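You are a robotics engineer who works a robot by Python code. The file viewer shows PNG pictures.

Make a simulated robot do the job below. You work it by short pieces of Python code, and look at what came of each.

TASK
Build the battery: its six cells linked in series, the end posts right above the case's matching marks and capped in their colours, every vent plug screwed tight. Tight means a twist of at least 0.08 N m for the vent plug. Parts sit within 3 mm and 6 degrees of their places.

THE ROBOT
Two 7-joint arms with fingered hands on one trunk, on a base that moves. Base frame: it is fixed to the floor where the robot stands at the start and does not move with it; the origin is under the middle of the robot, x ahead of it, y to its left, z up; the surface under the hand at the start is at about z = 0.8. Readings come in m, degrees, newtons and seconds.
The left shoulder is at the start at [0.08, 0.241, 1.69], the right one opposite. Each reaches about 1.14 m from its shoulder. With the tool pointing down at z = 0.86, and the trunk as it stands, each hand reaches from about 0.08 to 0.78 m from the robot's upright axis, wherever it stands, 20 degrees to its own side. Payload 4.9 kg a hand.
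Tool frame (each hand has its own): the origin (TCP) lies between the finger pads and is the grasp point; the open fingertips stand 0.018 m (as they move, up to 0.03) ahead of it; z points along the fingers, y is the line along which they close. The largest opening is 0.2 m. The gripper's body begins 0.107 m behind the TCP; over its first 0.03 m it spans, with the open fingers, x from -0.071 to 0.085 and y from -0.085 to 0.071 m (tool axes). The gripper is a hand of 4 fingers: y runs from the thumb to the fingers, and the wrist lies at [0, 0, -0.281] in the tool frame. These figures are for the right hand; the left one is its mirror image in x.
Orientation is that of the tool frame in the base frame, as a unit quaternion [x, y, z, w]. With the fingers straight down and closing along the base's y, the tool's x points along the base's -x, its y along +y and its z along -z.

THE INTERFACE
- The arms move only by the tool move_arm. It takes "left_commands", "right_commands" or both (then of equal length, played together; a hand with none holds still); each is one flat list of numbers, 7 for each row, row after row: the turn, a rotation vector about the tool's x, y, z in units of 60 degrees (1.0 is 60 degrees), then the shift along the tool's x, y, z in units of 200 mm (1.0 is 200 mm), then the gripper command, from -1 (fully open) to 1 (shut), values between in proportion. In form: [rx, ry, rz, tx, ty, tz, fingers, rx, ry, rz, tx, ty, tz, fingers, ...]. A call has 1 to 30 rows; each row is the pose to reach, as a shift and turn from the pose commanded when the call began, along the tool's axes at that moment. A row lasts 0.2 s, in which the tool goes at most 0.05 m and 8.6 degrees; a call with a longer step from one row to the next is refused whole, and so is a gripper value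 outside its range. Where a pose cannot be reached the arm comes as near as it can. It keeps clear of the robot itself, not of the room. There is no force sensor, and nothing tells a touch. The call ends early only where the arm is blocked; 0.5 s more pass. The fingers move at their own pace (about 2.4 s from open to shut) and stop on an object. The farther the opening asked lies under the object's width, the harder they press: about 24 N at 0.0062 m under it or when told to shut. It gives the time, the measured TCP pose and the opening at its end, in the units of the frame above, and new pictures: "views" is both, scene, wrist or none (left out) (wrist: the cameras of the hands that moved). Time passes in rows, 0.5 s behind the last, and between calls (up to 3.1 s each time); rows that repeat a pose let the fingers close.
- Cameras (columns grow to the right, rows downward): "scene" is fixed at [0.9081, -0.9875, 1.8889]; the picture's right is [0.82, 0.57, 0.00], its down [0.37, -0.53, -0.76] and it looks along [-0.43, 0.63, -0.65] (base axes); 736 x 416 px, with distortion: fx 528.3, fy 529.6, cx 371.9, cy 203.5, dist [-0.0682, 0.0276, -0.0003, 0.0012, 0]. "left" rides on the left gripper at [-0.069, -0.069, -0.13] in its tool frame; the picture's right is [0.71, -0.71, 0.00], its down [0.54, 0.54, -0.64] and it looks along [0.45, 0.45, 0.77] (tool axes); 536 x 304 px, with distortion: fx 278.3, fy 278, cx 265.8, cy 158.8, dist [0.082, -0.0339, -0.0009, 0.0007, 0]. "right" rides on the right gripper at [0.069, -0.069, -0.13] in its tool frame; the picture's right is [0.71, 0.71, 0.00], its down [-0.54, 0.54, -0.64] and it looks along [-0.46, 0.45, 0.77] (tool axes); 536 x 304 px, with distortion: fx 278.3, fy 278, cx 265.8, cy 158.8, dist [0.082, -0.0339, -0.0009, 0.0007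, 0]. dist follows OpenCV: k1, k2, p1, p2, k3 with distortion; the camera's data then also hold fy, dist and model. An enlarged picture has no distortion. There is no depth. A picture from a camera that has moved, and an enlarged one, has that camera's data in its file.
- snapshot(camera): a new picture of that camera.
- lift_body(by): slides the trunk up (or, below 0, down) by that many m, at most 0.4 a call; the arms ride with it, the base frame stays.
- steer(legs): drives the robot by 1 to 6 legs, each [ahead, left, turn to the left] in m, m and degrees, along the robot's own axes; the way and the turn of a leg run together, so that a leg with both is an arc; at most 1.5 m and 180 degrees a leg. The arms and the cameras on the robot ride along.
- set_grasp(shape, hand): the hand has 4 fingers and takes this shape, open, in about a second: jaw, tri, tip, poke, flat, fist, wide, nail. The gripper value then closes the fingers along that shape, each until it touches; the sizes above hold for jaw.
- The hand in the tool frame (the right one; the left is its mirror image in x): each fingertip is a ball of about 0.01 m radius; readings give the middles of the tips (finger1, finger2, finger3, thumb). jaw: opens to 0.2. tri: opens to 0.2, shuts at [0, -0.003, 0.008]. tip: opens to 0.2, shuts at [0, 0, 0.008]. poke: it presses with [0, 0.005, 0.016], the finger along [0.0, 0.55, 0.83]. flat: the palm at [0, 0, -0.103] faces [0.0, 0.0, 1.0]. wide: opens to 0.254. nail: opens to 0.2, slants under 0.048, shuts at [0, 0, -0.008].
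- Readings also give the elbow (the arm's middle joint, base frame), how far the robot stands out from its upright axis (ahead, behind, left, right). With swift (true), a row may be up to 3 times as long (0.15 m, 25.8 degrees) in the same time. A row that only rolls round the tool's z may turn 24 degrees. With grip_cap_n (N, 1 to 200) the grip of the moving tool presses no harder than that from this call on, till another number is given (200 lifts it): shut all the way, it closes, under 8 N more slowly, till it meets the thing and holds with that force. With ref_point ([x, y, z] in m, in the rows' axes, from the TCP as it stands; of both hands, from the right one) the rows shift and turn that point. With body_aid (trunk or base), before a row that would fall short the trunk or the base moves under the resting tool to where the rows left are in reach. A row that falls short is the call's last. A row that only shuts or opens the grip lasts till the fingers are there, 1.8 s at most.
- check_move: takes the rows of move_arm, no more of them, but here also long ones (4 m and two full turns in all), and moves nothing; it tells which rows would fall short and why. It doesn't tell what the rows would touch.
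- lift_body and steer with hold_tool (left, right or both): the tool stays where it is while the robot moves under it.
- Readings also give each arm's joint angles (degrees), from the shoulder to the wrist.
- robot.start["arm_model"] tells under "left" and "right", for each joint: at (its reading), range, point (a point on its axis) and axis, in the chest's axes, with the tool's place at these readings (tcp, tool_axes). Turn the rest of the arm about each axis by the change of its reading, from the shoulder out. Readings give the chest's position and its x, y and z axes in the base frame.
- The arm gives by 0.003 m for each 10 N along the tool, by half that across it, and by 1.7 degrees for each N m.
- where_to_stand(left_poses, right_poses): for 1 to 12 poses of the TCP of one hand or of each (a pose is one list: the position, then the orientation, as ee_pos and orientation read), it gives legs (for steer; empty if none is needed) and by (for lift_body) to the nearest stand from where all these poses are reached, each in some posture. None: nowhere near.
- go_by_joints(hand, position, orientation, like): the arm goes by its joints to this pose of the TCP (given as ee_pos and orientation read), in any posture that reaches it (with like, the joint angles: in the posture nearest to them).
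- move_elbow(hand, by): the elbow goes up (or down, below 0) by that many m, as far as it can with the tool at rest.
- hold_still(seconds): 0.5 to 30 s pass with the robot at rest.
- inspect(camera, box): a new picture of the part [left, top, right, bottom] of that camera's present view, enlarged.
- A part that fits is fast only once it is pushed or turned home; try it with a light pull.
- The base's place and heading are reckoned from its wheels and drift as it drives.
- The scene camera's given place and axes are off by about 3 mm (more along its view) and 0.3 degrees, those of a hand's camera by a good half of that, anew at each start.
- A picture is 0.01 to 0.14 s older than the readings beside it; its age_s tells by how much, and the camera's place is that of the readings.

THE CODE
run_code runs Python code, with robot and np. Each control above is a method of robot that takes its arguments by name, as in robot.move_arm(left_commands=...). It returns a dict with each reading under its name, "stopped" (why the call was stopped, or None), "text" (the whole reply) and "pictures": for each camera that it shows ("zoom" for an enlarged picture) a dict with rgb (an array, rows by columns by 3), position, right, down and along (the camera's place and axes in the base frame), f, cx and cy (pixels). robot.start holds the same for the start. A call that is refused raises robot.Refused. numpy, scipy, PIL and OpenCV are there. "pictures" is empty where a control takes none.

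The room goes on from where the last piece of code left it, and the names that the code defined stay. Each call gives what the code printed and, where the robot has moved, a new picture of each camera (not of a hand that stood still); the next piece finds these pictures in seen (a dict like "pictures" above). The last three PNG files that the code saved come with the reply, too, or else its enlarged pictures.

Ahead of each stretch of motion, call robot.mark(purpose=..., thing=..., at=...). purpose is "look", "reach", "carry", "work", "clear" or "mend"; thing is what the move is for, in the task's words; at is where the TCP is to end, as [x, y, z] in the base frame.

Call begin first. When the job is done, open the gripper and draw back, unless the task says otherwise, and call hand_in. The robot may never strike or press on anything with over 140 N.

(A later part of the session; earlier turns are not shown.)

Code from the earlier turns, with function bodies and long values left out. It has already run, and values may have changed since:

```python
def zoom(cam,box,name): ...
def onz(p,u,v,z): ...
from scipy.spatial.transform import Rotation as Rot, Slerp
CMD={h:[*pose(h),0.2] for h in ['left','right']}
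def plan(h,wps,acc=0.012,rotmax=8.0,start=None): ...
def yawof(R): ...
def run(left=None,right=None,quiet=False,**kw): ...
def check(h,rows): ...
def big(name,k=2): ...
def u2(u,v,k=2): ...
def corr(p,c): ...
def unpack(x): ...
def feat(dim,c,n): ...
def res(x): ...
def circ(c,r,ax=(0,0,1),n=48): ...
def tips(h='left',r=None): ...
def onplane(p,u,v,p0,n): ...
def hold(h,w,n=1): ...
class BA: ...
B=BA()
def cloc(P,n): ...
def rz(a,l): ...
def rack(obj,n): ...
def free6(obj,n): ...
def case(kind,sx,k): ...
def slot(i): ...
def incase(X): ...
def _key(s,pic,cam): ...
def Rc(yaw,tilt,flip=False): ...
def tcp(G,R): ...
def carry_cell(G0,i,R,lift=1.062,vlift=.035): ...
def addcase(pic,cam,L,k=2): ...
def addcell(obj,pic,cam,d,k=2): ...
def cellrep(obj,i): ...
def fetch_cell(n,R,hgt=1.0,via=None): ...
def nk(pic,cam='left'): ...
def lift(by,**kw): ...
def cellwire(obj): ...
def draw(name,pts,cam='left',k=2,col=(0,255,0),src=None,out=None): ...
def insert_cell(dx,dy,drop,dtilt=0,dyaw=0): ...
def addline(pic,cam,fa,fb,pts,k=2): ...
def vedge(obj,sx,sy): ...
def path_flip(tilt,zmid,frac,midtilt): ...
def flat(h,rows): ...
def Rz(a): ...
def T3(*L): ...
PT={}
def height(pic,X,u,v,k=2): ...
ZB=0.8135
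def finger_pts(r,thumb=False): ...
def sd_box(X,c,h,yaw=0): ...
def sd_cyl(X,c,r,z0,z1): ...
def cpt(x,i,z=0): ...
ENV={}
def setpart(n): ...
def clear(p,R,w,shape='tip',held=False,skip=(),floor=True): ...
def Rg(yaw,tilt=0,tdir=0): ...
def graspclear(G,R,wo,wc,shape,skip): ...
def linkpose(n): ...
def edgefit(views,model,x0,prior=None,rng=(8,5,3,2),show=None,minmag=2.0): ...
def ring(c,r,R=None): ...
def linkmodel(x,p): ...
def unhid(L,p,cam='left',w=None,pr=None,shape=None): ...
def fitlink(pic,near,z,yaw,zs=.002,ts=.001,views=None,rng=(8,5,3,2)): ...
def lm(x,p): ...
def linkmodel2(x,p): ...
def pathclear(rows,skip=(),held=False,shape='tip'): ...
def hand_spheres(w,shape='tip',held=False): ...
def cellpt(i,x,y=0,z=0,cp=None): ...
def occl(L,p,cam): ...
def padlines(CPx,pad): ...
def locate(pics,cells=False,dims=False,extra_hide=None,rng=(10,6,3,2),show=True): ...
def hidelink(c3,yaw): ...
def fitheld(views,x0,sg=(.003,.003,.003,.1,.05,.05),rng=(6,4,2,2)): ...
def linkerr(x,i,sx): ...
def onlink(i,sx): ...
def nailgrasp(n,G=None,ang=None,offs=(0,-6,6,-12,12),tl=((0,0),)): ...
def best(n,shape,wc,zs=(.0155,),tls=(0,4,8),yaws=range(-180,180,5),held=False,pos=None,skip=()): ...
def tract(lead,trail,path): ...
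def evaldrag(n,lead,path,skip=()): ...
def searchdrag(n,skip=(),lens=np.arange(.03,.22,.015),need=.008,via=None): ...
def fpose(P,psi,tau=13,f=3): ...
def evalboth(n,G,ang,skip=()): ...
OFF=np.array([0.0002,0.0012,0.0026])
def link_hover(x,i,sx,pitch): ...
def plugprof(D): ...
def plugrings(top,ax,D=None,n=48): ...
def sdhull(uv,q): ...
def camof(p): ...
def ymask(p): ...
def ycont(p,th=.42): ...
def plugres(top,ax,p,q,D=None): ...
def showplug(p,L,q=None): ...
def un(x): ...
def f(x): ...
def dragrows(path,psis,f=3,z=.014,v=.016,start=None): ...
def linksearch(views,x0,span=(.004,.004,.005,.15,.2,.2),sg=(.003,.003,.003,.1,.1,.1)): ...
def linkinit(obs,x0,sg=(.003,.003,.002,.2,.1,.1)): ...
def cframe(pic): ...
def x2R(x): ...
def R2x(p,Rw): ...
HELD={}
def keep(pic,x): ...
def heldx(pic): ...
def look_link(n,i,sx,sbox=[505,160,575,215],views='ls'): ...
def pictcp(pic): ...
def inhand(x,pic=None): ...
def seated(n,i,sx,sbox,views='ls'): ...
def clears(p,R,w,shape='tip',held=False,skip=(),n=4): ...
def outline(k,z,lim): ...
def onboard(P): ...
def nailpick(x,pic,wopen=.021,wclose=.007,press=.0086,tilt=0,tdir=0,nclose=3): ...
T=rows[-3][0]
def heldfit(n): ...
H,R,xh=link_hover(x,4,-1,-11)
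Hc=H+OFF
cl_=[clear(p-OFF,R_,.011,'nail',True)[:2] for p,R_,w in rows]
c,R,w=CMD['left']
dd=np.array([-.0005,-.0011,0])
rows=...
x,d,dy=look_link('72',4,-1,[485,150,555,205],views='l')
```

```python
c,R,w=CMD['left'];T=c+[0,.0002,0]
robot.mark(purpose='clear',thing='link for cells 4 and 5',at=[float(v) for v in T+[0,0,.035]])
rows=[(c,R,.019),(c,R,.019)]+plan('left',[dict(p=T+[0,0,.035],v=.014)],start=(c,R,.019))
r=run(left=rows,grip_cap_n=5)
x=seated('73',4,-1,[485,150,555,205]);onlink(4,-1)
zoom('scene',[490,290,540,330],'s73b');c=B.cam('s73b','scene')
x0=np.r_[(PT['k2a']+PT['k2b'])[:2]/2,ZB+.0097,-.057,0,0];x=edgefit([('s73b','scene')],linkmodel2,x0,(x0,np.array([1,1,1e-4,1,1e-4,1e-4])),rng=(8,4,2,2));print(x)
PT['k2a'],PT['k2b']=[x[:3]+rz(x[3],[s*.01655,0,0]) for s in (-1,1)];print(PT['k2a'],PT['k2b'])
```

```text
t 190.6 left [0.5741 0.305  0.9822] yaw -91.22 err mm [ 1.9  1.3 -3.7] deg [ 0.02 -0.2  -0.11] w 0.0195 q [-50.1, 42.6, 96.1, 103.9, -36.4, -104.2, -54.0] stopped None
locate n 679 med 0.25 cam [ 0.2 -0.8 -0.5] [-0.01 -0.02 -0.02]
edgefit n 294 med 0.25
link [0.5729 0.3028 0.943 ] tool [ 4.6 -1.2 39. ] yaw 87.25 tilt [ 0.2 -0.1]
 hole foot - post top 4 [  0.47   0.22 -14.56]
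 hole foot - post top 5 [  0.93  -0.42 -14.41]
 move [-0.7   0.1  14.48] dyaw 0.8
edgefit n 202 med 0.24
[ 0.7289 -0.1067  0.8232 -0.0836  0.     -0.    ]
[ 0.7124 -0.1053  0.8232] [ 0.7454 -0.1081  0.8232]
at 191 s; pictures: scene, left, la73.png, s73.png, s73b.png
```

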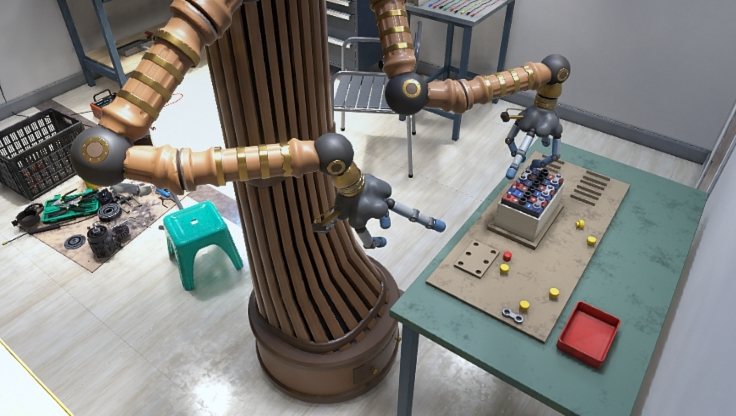

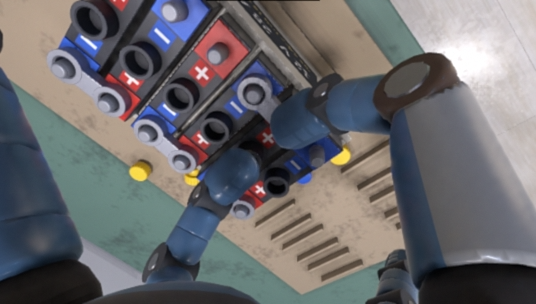

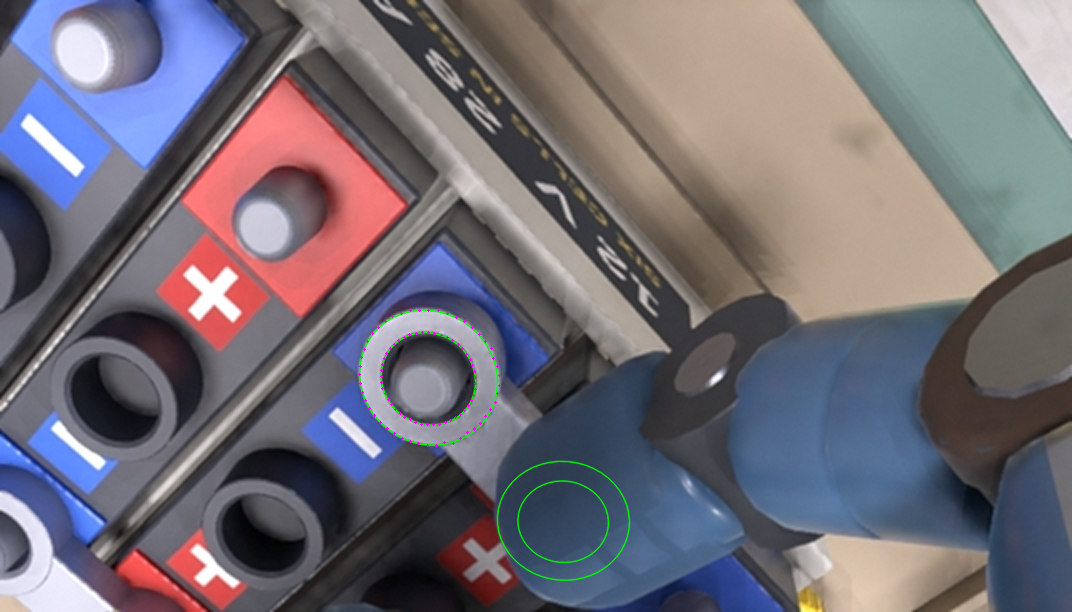

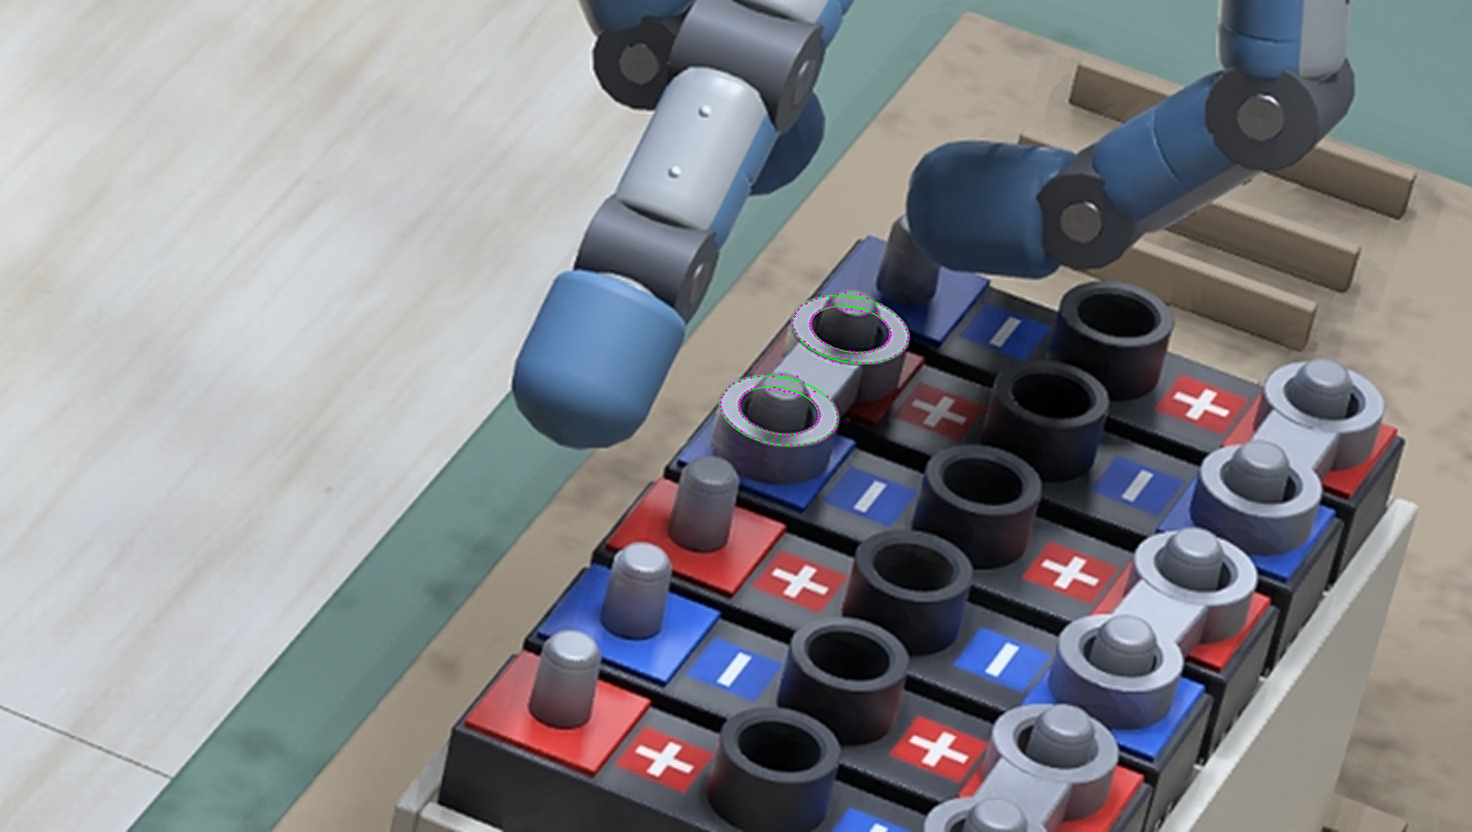

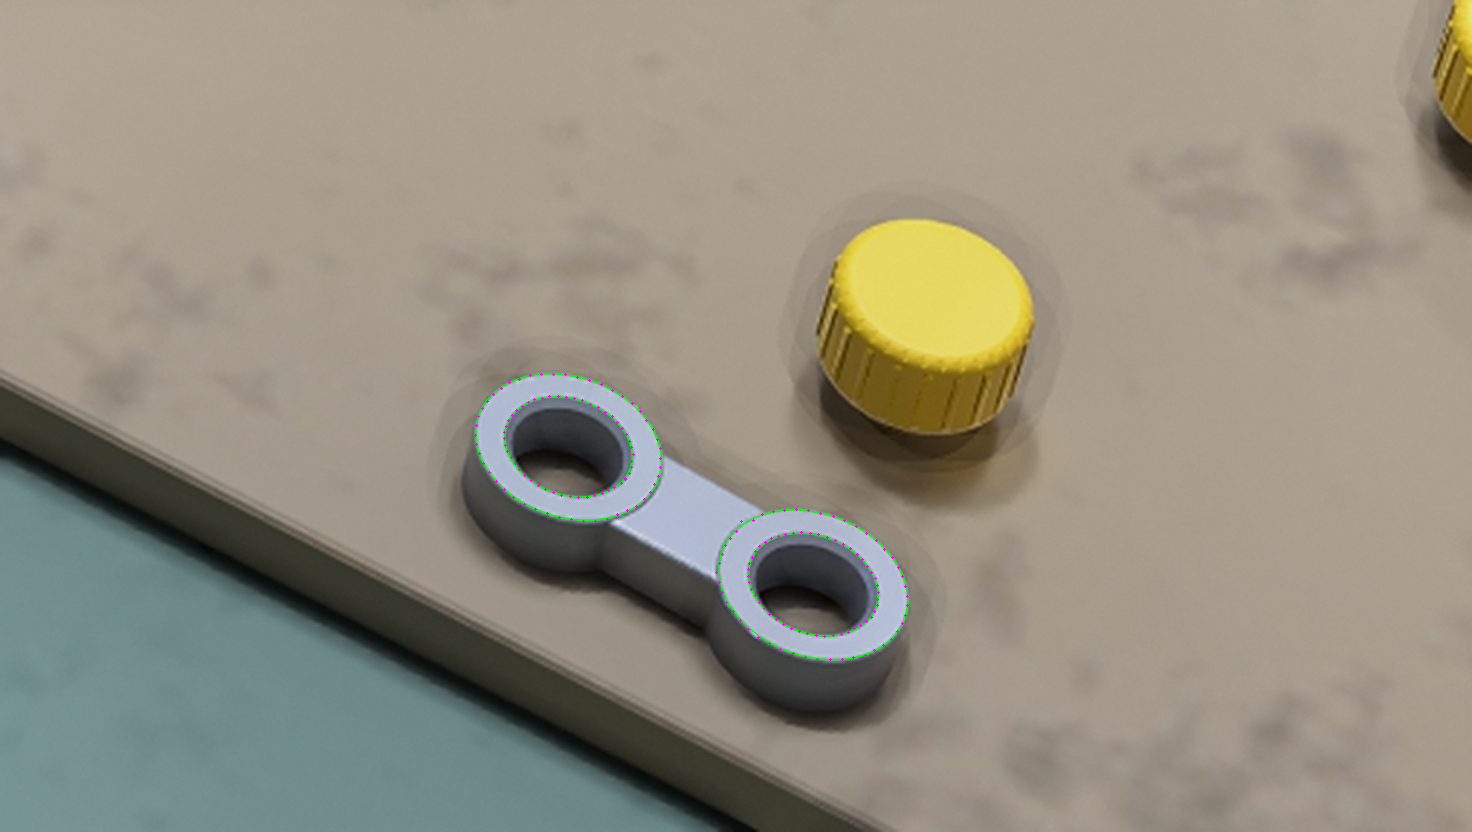

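```python
a=PT['k2a'][:2]
for end in ((.664,-.088),(.67,-.09),(.675,-.092),(.68,-.095)):
    e=evaldrag('k2','a',[end]);G=e[3];print(end,e,clears(np.r_[G,ZB+.0025],Rg(e[4]-180),.021,'nail',False,['k2']),clears(np.r_[G,ZB+.0025],Rg(e[4]-180),.009,'nail',True,['k2'],2))
T,R=fpose(np.r_[a,ZB+.0155+.015],-45,f=1);T=T+OFF;c,R0,w=CMD['left']
r0=plan('left',[dict(p=c+[.0,-.03,.02],b=.02),dict(p=[T[0]-.005,T[1]+.02,1.0],R=Rg(-55,8,-55),w=.021,b=.06),dict(p=T,R=R,v=.03)])
r1=dragrows([a,(.668,-.088)],[-45,-40],f=1,z=.0125,v=.012,start=r0[-1])
print([clear(p-OFF,R_,w,'nail',False,['k2'])[:2] for p,R_,w in r0+r1]);check('left',r0+r1)
print(robot.check_move(left_commands=flat('left',[r0[-4],r0[-1],(np.r_[.685,-.093,ZB+.005],Rg(-17),.02)]))['text'])
```

```text
(0.664, -0.088) ((0.0109, 'plate', 'f3s2'), np.float64(0.0079), np.float64(0.0098), array([ 0.6799, -0.0926]), 164) [(11.4, 'plate', 'f3s2'), (19.6, 'tray', 'f1s2'), (25.1, 'Bp', 'f2s2'), (53.4, 'A', 'f2s1')] [(16.6, 'plate', 'f3s2'), (25.1, 'Bp', 'f2s2')]
(0.67, -0.09) ((0.0133, 'tray', 'f1s2'), np.float64(0.0079), np.float64(0.0079), array([ 0.6859, -0.0945]), 164) [(13.1, 'plate', 'f3s2'), (13.5, 'tray', 'f1s2'), (18.8, 'Bp', 'f2s2'), (58.5, 'A', 'f2s1')] [(18.3, 'plate', 'f3s2'), (18.8, 'Bp', 'f2s2')]
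(0.675, -0.092) ((0.0076, 'tray', 'f1s2'), np.float64(0.008), np.float64(0.006), array([ 0.691 , -0.0962]), 165) [(7.8, 'tray', 'f1s2'), (14.2, 'Bp', 'f2s2'), (17.0, 'plate', 'f3s2'), (62.1, 'A', 'f2s0')] [(14.2, 'Bp', 'f2s2'), (21.8, 'plate', 'f3s2')]
(0.68, -0.095) ((0.0013, 'tray', 'f1s2'), np.float64(0.0079), np.float64(0.0034), array([ 0.6961, -0.0986]), 167) [(1.4, 'tray', 'f1s2'), (10.0, 'Bp', 'f2s2'), (24.1, 'plate', 'f3s2'), (65.1, 'A', 'f2s0')] [(10.0, 'Bp', 'f2s2'), (27.8, 'plate', 'f3s2')]
[(0.0422, 'post4-1'), (0.0534, 'post4-1'), (0.0417, 'post6-1'), (0.0443, 'post6-1'), (0.0515, 'post4-1'), (0.0589, 'post3-1'), (0.0677, 'post2-1'), (0.0733, 'post1-1'), (0.0777, 'post1-1'), (0.0731, 'heads'), (0.0682, 'heads'), (0.0446, 'Bp'), (0.0295, 'Bp'), (0.0249, 'Bp'), (0.0227, 'Bp'), (0.0177, 'A'), (0.0122, 'A'), (0.0149, 'A'), (0.0206, 'A'), (0.0232, 'plate'), (0.0232, 'plate'), (0.0232, 'plate')]
every row is in reach
left fingertips at the last pose, as now bent (base frame): [[0.669, -0.088, 0.826], [0.572, 0.019, 0.853], [0.451, 0.095, 0.891], [0.547, -0.01, 0.853]]
every row is in reach
left fingertips at the last pose, as now bent (base frame): [[0.826, -0.137, 0.829], [0.692, -0.076, 0.823], [0.546, -0.051, 0.828], [0.68, -0.112, 0.823]]
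at 191 s; pictures: scene
```

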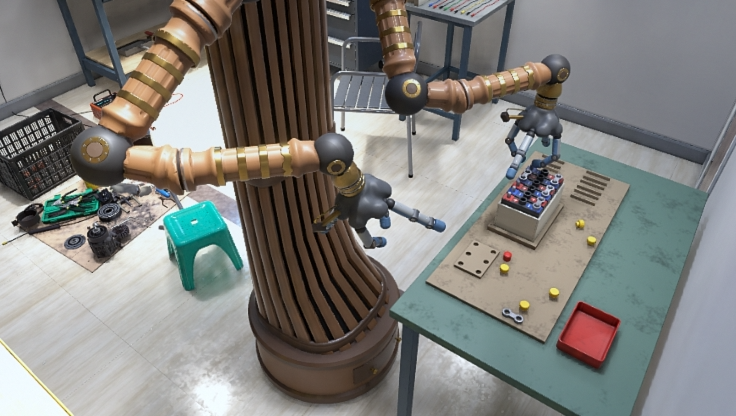

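```python
robot.mark(purpose='reach',thing='link for cells 2 and 3',at=[float(v) for v in T])
r=run(left=r0);tp=tips()[0];print(tp,a)
if np.linalg.norm(tp[:2]-a)<.004:
    r1=dragrows([a+[-.001,.001],(.665,-.086)],[-45,-40],f=1,z=.0125,v=.012)
    robot.mark(purpose='work',thing='link for cells 2 and 3 (slide it clear of the plug)',at=[float(v) for v in r1[-1][0]])
    r=run(left=r1);tp=tips()[0];print(tp)
zoom('scene',[475,280,525,320],'s74');big('s74')
```

```text
t 194.0 left [ 0.6099 -0.0034  0.8643] yaw -44.73 err mm [-0.1 -1.9 -2.7] deg [ 0.07 -0.11  0.27] w 0.0203 q [-64.0, 52.3, 95.5, 63.0, -67.4, -77.9, 41.2] stopped None
[ 0.7129 -0.1055  0.8437] [ 0.7124 -0.1053]
t 196.1 left [0.5553 0.0057 0.8457] yaw -39.94 err mm [ 1.3 -2.8 -3.3] deg [ 0.16 -0.35  0.06] w 0.0203 q [-72.4, 50.8, 102.5, 72.2, -64.2, -77.2, 41.9] stopped None
[ 0.6678 -0.0891  0.8258]
at 196 s; pictures: scene, left, s74.png
```

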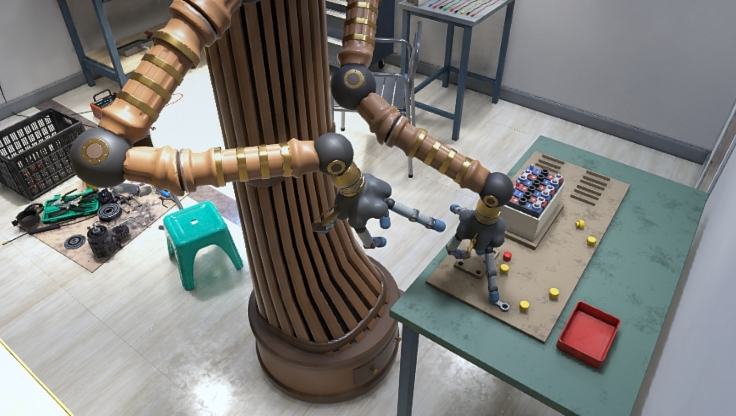

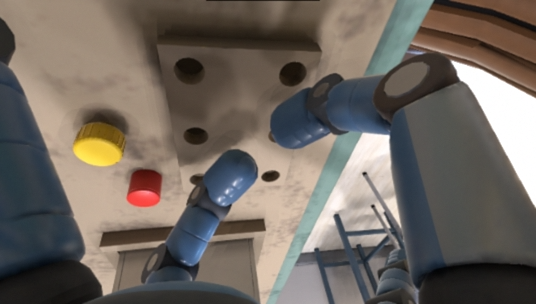

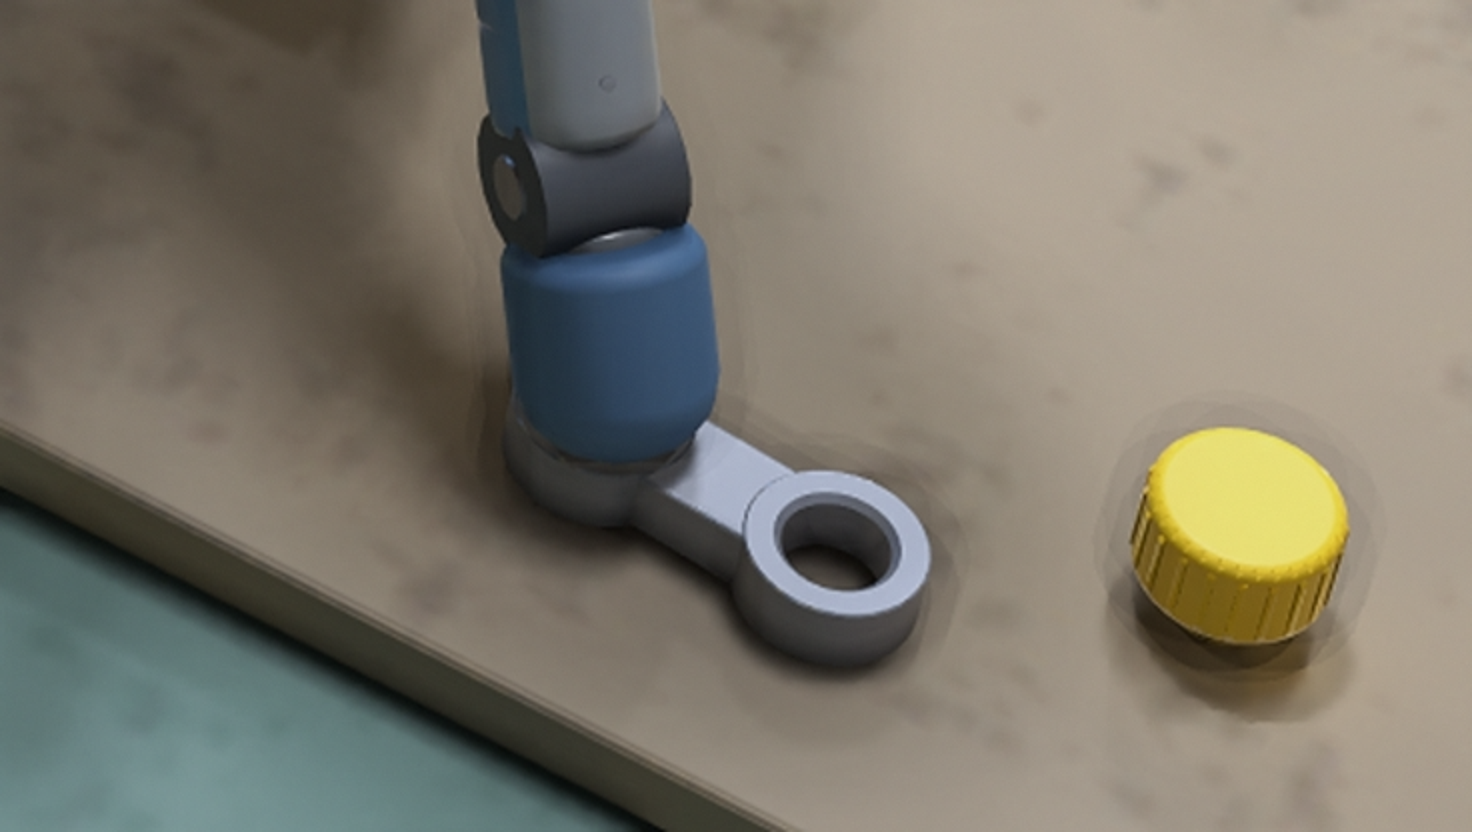

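```python
zoom('left',[60,110,180,215],'lA');zoom('scene',[485,245,525,280],'sA')
c=B.cam('s74','scene');b=onz(c,*u2(838,543),ZB+.0097);a=onz(c,*u2(606,392),ZB+.0097);print(a,b,np.linalg.norm(a-b))
d=(a-b)[:2];d/=np.linalg.norm(d);G=b[:2]+d*.01655;yl=np.degrees(np.arctan2(-d[1],-d[0]));print(G,yl)
H=np.r_[G,ZB+.036]+OFF;pe=CMD['left'][0];print(clears(np.r_[G,ZB+.0025],Rg(yl),.021,'nail',False,['k2']))
rows=plan('left',[dict(p=pe+[0,0,.028],v=.02,b=.012),dict(p=H+[-.025,.02,.016],R=Rg(yl-3,2,-40),v=.035,b=.02),dict(p=H,R=Rg(yl),w=.024,v=.02)])
cl_=[clear(p-OFF,R_,w,'nail',False,['k2'])[:2] for p,R_,w in rows];print(len(rows),cl_)
if min(cl_)[0]>.006:
    robot.mark(purpose='reach',thing='link for cells 2 and 3',at=[float(v) for v in H-[0,0,.033]])
    r=run(left=rows)
    zoom('left',[215,60,345,170],'l75')
    x=linksearch([('l75','left')],np.r_[G,ZB+.0097,np.radians(yl),0,0],span=(.005,.005,.002,.15,.001,.001),sg=(.003,.003,.002,.1,.001,.001))
```

```text
[ 0.6672 -0.0862  0.8232] [ 0.7009 -0.092   0.8232] 0.03420959321308655
[ 0.6846 -0.0892] -9.88416589492353
[(11.4, 'tray', 'f1s2'), (22.5, 'plate', 'f3s2'), (25.1, 'Bp', 'f2s2'), (48.8, 'A', 'f2s1')]
9 [(0.0353, 'plate'), (0.0497, 'plate'), (0.0323, 'Bp'), (0.0221, 'Bp'), (0.0317, 'Bp'), (0.0479, 'Bp'), (0.0449, 'plate'), (0.0325, 'tray'), (0.0265, 'tray')]
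t 198.4 left [ 0.6865 -0.0898  0.8494] yaw -9.76 err mm [ 1.7 -1.8 -2.7] deg [0.47 0.07 0.13] w 0.0239 q [-56.2, 56.1, 95.5, 47.8, -66.7, -64.2, 81.7] stopped None
edgefit n 113 med 0.27
link [ 0.6805 -0.0891  0.8236] tool [ 6.  -0.6 25.8] yaw 171.22 tilt [-0. -0.]
at 198 s; pictures: scene, left, lA.png, sA.png, l75.png
```

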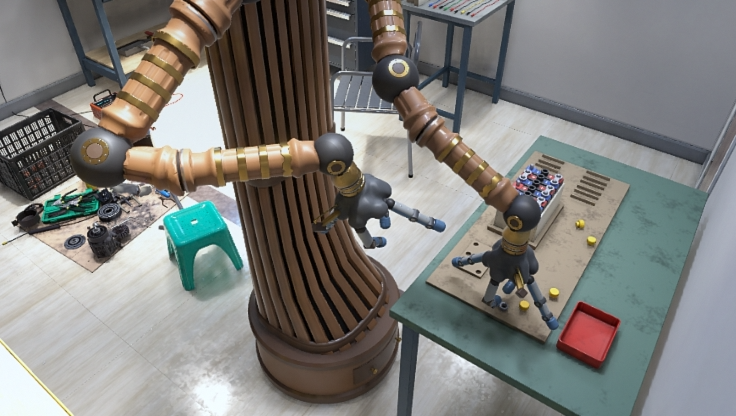

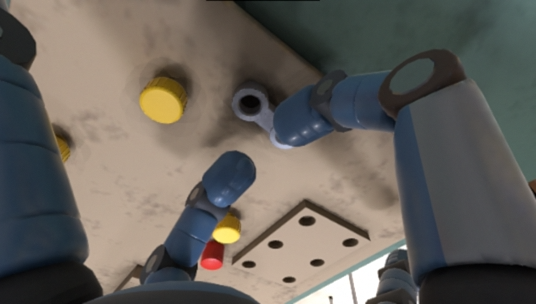

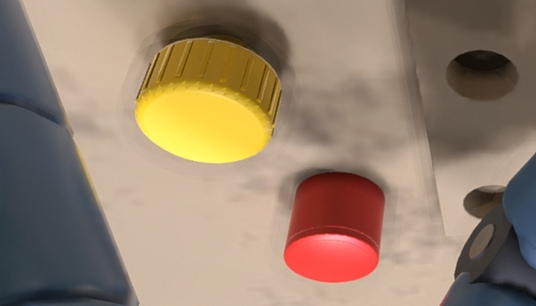

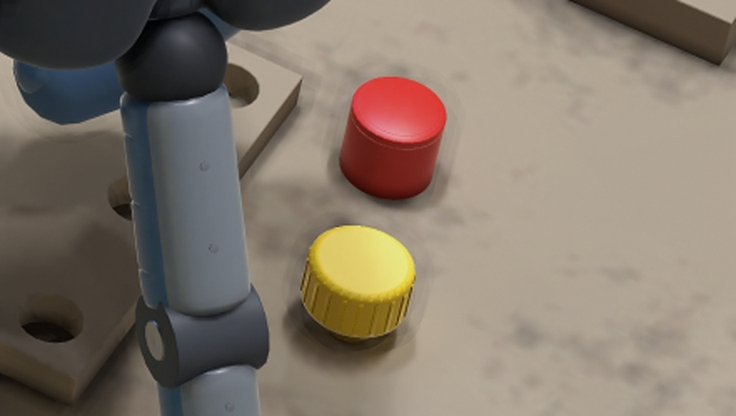

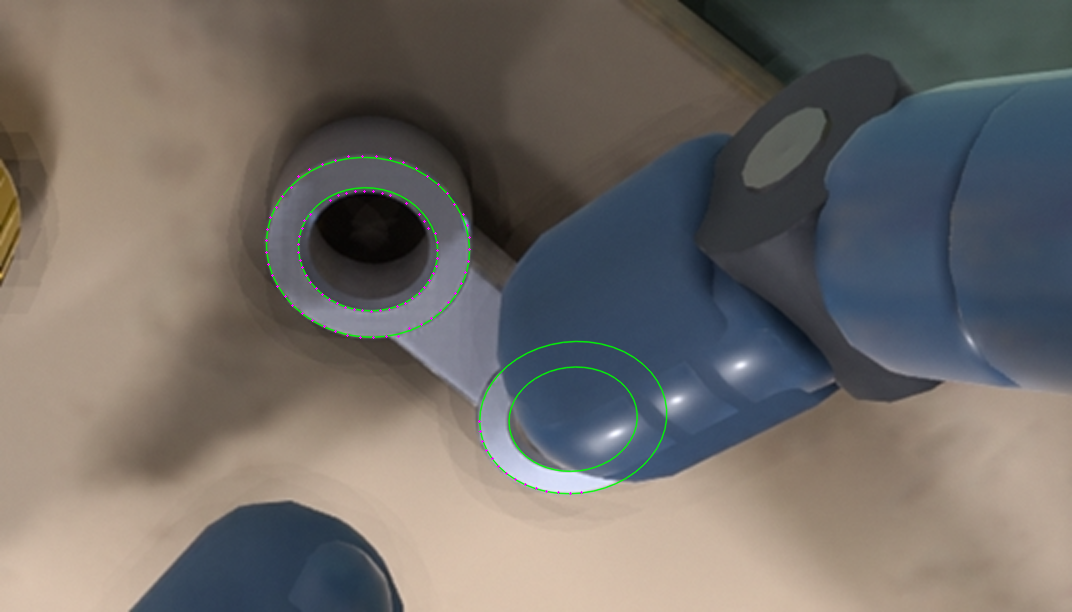

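```python
rows=nailpick(x,'l75');T=rows[-3][0];print(len(rows),T,clears(T-OFF,rows[-3][1],.02,'nail',False,['k2']))
robot.mark(purpose='reach',thing='link for cells 2 and 3',at=[float(v) for v in T])
r=run(left=rows,grip_cap_n=5)
x=heldfit('76')
```

```text
rel [ -4.4   0.6 -25. ]
10 [ 0.6804 -0.0873  0.8185] [(15.4, 'tray', 'f1s2'), (24.5, 'plate', 'f3s2'), (30.2, 'Bp', 'f2s2'), (44.9, 'A', 'f2s1')]
t 201.6 left [ 0.68   -0.0887  0.831 ] yaw -8.95 err mm [-0.4 -1.4 -3.5] deg [-0.01 -0.11 -0.17] w 0.0108 q [-55.7, 55.2, 96.5, 46.2, -66.8, -62.2, 82.8] stopped None
edgefit n 190 med 0.21
link [ 0.6806 -0.0884  0.8419] tool [ -0.6   0.4 -10.9] yaw 170.81 tilt [-2.5  0.6]
in hand [ -0.4  -0.1 -10.1] [-177.3    0.2    0.3]
at 202 s; pictures: scene, left, l76.png
```

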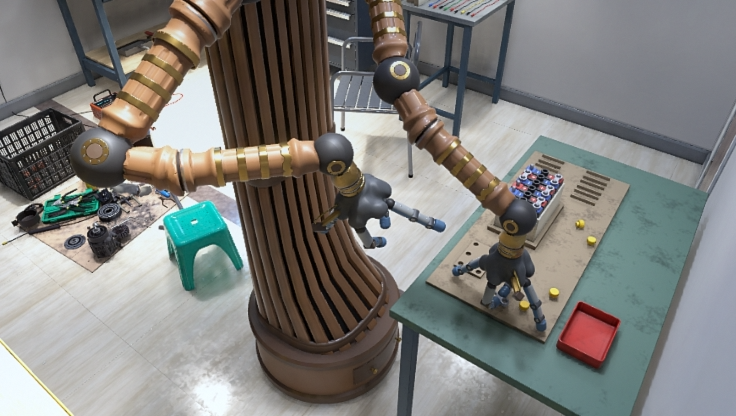

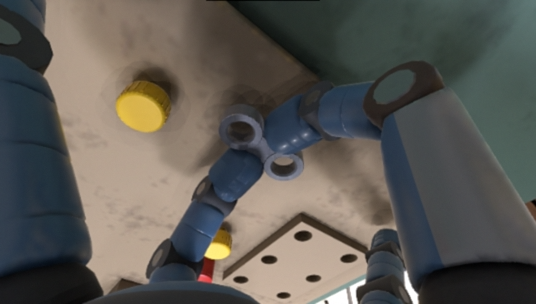

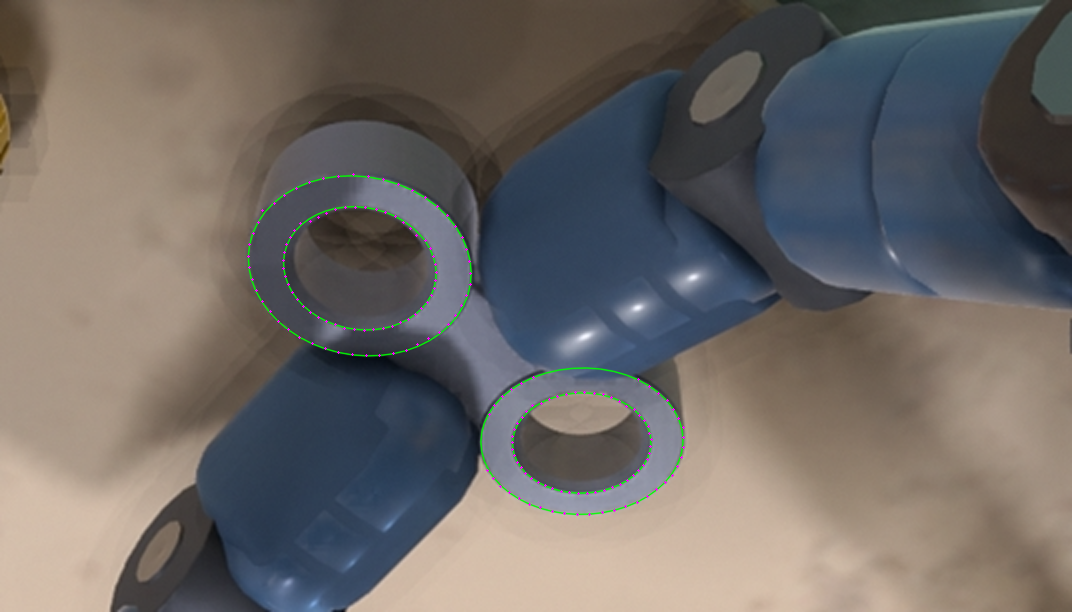

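```python
ENV.pop('k2')
H,R,xh=link_hover(x,2,-1,12);Hc=H+OFF;c,R0,w=CMD['left'];print(H,clears(H-[0,0,.012],R,.0105,'nail',True))
rows=plan('left',[dict(p=c+[-.005,.005,.06],R=Rg(-14),v=.03,b=.03),dict(p=[.63,.03,1.0],R=Rg(-50),v=.04,b=.05),dict(p=Hc+[.002,-.015,.04],R=R,v=.035,b=.025),dict(p=Hc,v=.012)],acc=.008)
cl_=[clear(p-OFF,R_,.011,'nail',True)[:2] for p,R_,w in rows];print(len(rows),cl_)
if min(cl_)[0]>.008:
    robot.mark(purpose='carry',thing='link for cells 2 and 3',at=[float(v) for v in Hc-[0,0,.012]])
    r=run(left=rows,grip_cap_n=5)
    x,d,dy=look_link('77',2,-1,[480,160,550,215],views='l')
```

```text
[0.5712 0.2369 0.9552] [(2.2, 'post6-1', 'f3s2'), (2.8, 'neck2', 'f2s2'), (4.7, 'neck3', 'f2s2'), (5.6, 'post2-1', 'f4s2')]
18 [(0.0283, 'plate'), (0.0364, 'plate'), (0.0543, 'plate'), (0.0703, 'Bp'), (0.0869, 'Bp'), (0.1088, 'Bp'), (0.0792, 'heads'), (0.054, 'post1-1'), (0.0392, 'post1-1'), (0.0419, 'post2-1'), (0.0453, 'post3-1'), (0.0467, 'post1-1'), (0.0454, 'post1-1'), (0.0424, 'post2-1'), (0.0349, 'post2-1'), (0.0252, 'post2-1'), (0.016, 'post2-1'), (0.0115, 'post2-1')]
t 205.6 left [0.5713 0.2372 0.9545] yaw -89.67 err mm [-0.1 -0.9 -3.3] deg [0.1  0.1  0.14] w 0.0107 q [-72.8, 38.7, 97.8, 102.5, -48.7, -88.7, -31.1] stopped None
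locate n 589 med 0.42 cam [ 0.  -0.4 -0.8] [-0.04 -0.07 -0.02]
edgefit n 185 med 0.25
link [0.57   0.2356 0.9644] tool [  0.5  -1.3 -10. ] yaw 90.23 tilt [11.6  3.6]
 hole foot - post top 2 [-1.17  1.05  3.75]
 hole foot - post top 3 [-1.12  0.79 10.41]
 move [ 1.15 -0.92 -7.08] dyaw 0.08
at 206 s; pictures: scene, left, s77.png, lb77.png, la77.png
```

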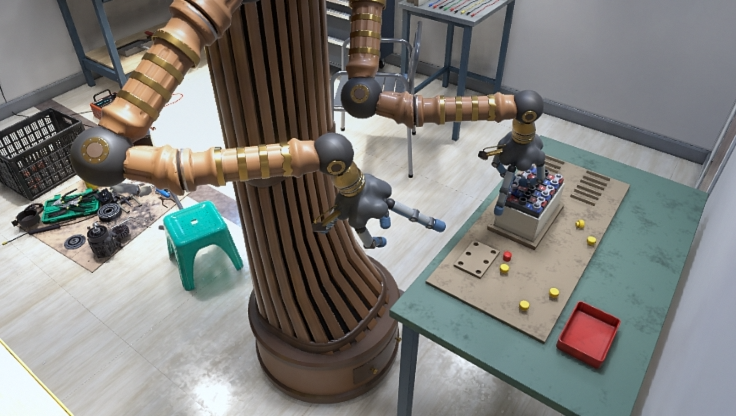

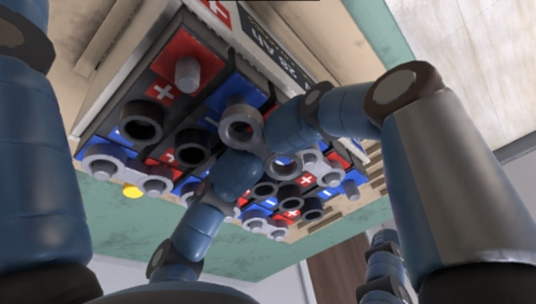

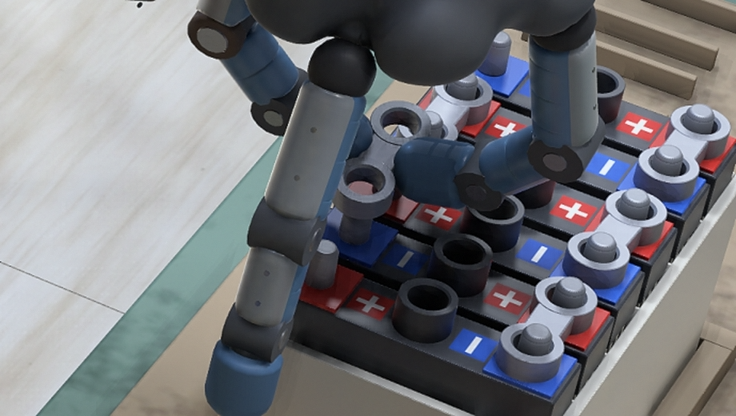

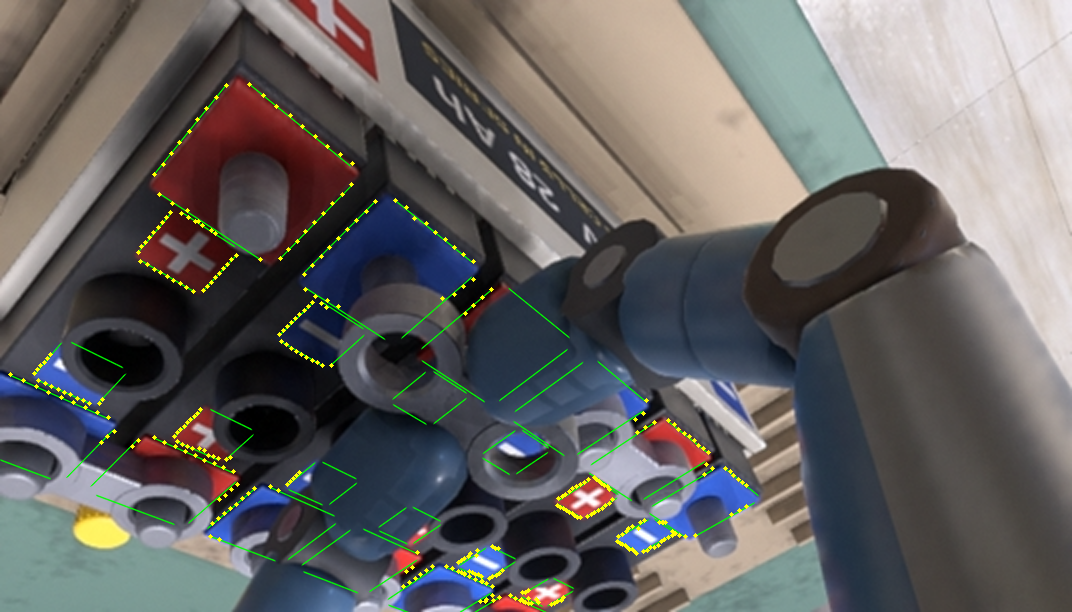

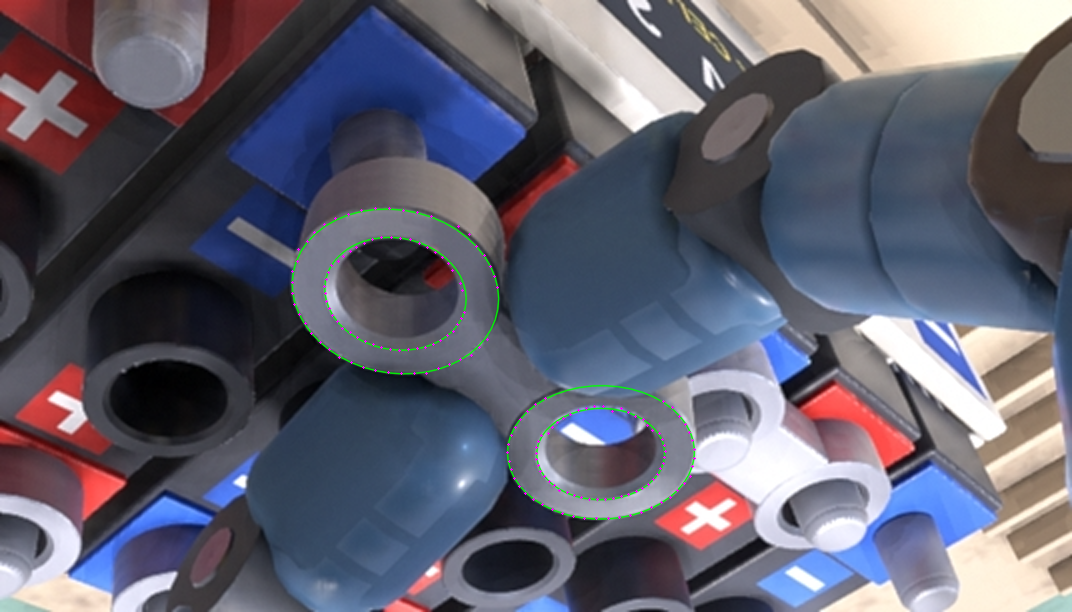

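```python
c,R,w=CMD['left'];dd=np.array([.0009,-.0006,0])
rows=[(c+dd-[0,0,dz],R,w) for dz in (.001,.004,.0075,.010,.0122)]
r=run(left=rows,grip_cap_n=5)
x,d,dy=look_link('78',2,-1,[480,160,550,215],views='l')
```

```text
t 207.1 left [0.5726 0.2375 0.9434] yaw -89.67 err mm [ 0.3 -0.  -2.2] deg [0.1  0.1  0.14] w 0.0112 q [-72.4, 38.7, 98.3, 100.8, -48.6, -87.2, -30.5] stopped None
locate n 482 med 0.31 cam [ 2.  -0.2 -0.7] [ 0.09 -0.16  0.  ]
edgefit n 185 med 0.21
link [0.5714 0.234  0.9537] tool [ -1.2  -1.2 -10.8] yaw 88.27 tilt [12.8 -0.9]
 hole foot - post top 2 [ 0.44 -0.21 -7.23]
 hole foot - post top 3 [ 1.36 -0.63  0.11]
 move [-0.9   0.42  3.56] dyaw 1.58
at 207 s; pictures: scene, left, s78.png, lb78.png, la78.png
```

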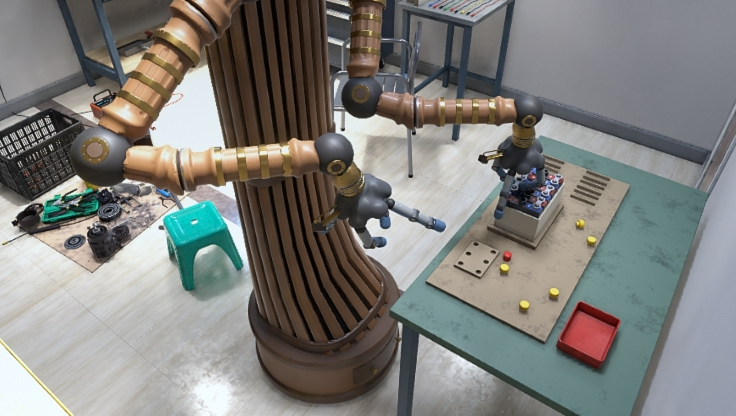

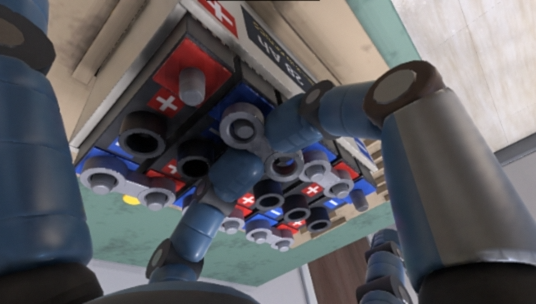

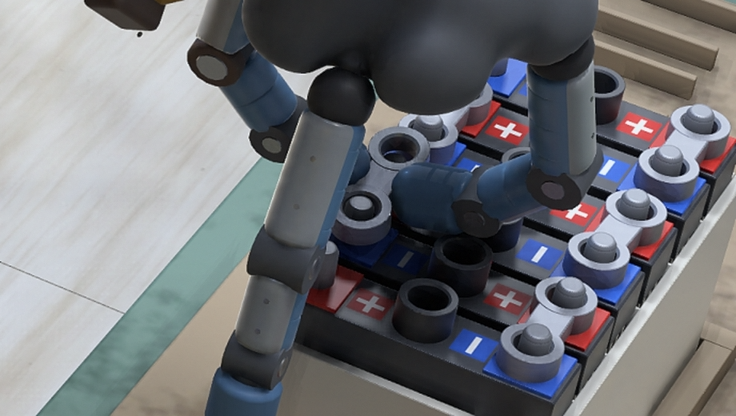

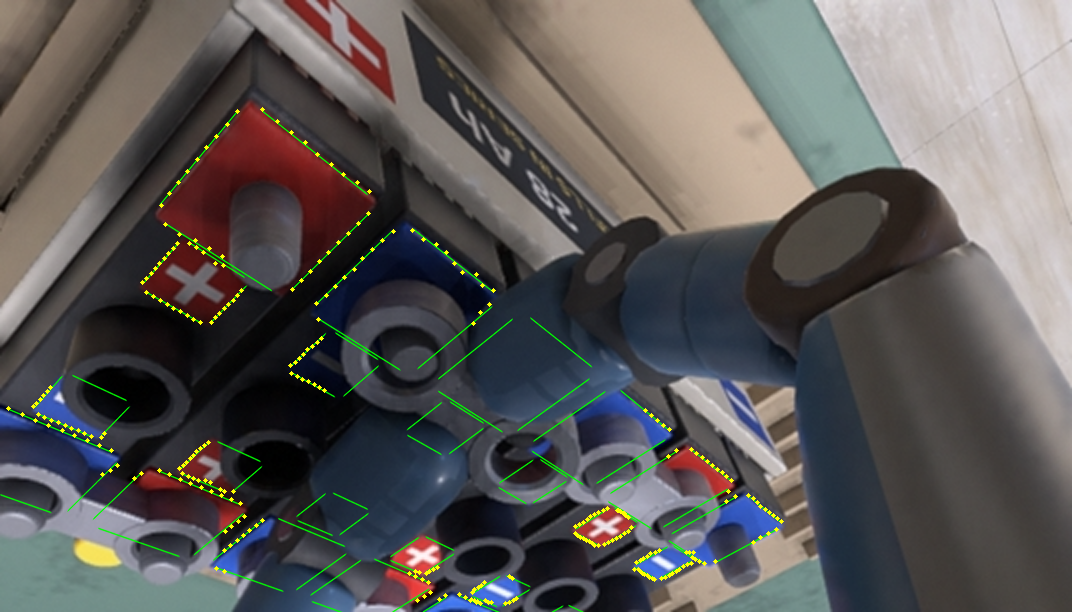

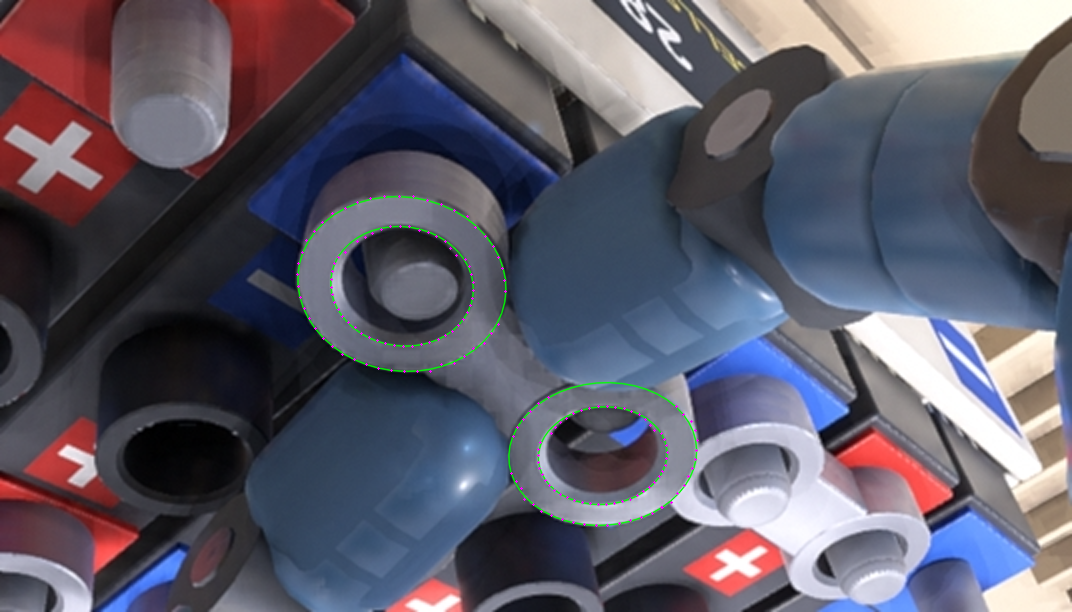

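```python
c,R,w=CMD['left'];R2=Rot.from_rotvec(np.radians([-.5,-1.5,1.2]))*R;T=c+[-.0009,.0005,-.002]
robot.mark(purpose='clear',thing='link for cells 2 and 3',at=[float(v) for v in T+[0,0,.035]])
rows=[(c+[-.0009,.0005,-.0005],R2,w),(T,R2,w),(T,R2,.019),(T,R2,.019)]+plan('left',[dict(p=T+[0,0,.035],v=.014)],start=(T,R2,.019))
r=run(left=rows,grip_cap_n=5)
x=seated('79',2,-1,[480,160,550,215]);onlink(2,-1)
```

```text
t 209.7 left [0.5712 0.236  0.9744] yaw -88.77 err mm [-0.2 -2.  -4.2] deg [-0.13 -0.05 -0.18] w 0.0189 q [-73.5, 39.6, 97.9, 105.6, -48.3, -89.6, -31.6] stopped None
locate n 618 med 0.29 cam [ 0.2 -0.9 -0.3] [-0.02 -0.06 -0.01]
edgefit n 325 med 0.25
link [0.5709 0.2368 0.9429] tool [-5.4 -1.1 31. ] yaw 92.06 tilt [0.1 0.1]
 hole foot - post top 2 [  0.91   0.14 -14.66]
 hole foot - post top 3 [ -0.3    0.54 -14.57]
 move [-0.31 -0.34 14.62] dyaw -2.11
at 210 s; pictures: scene, left, lb79.png, la79.png, s79.png
```

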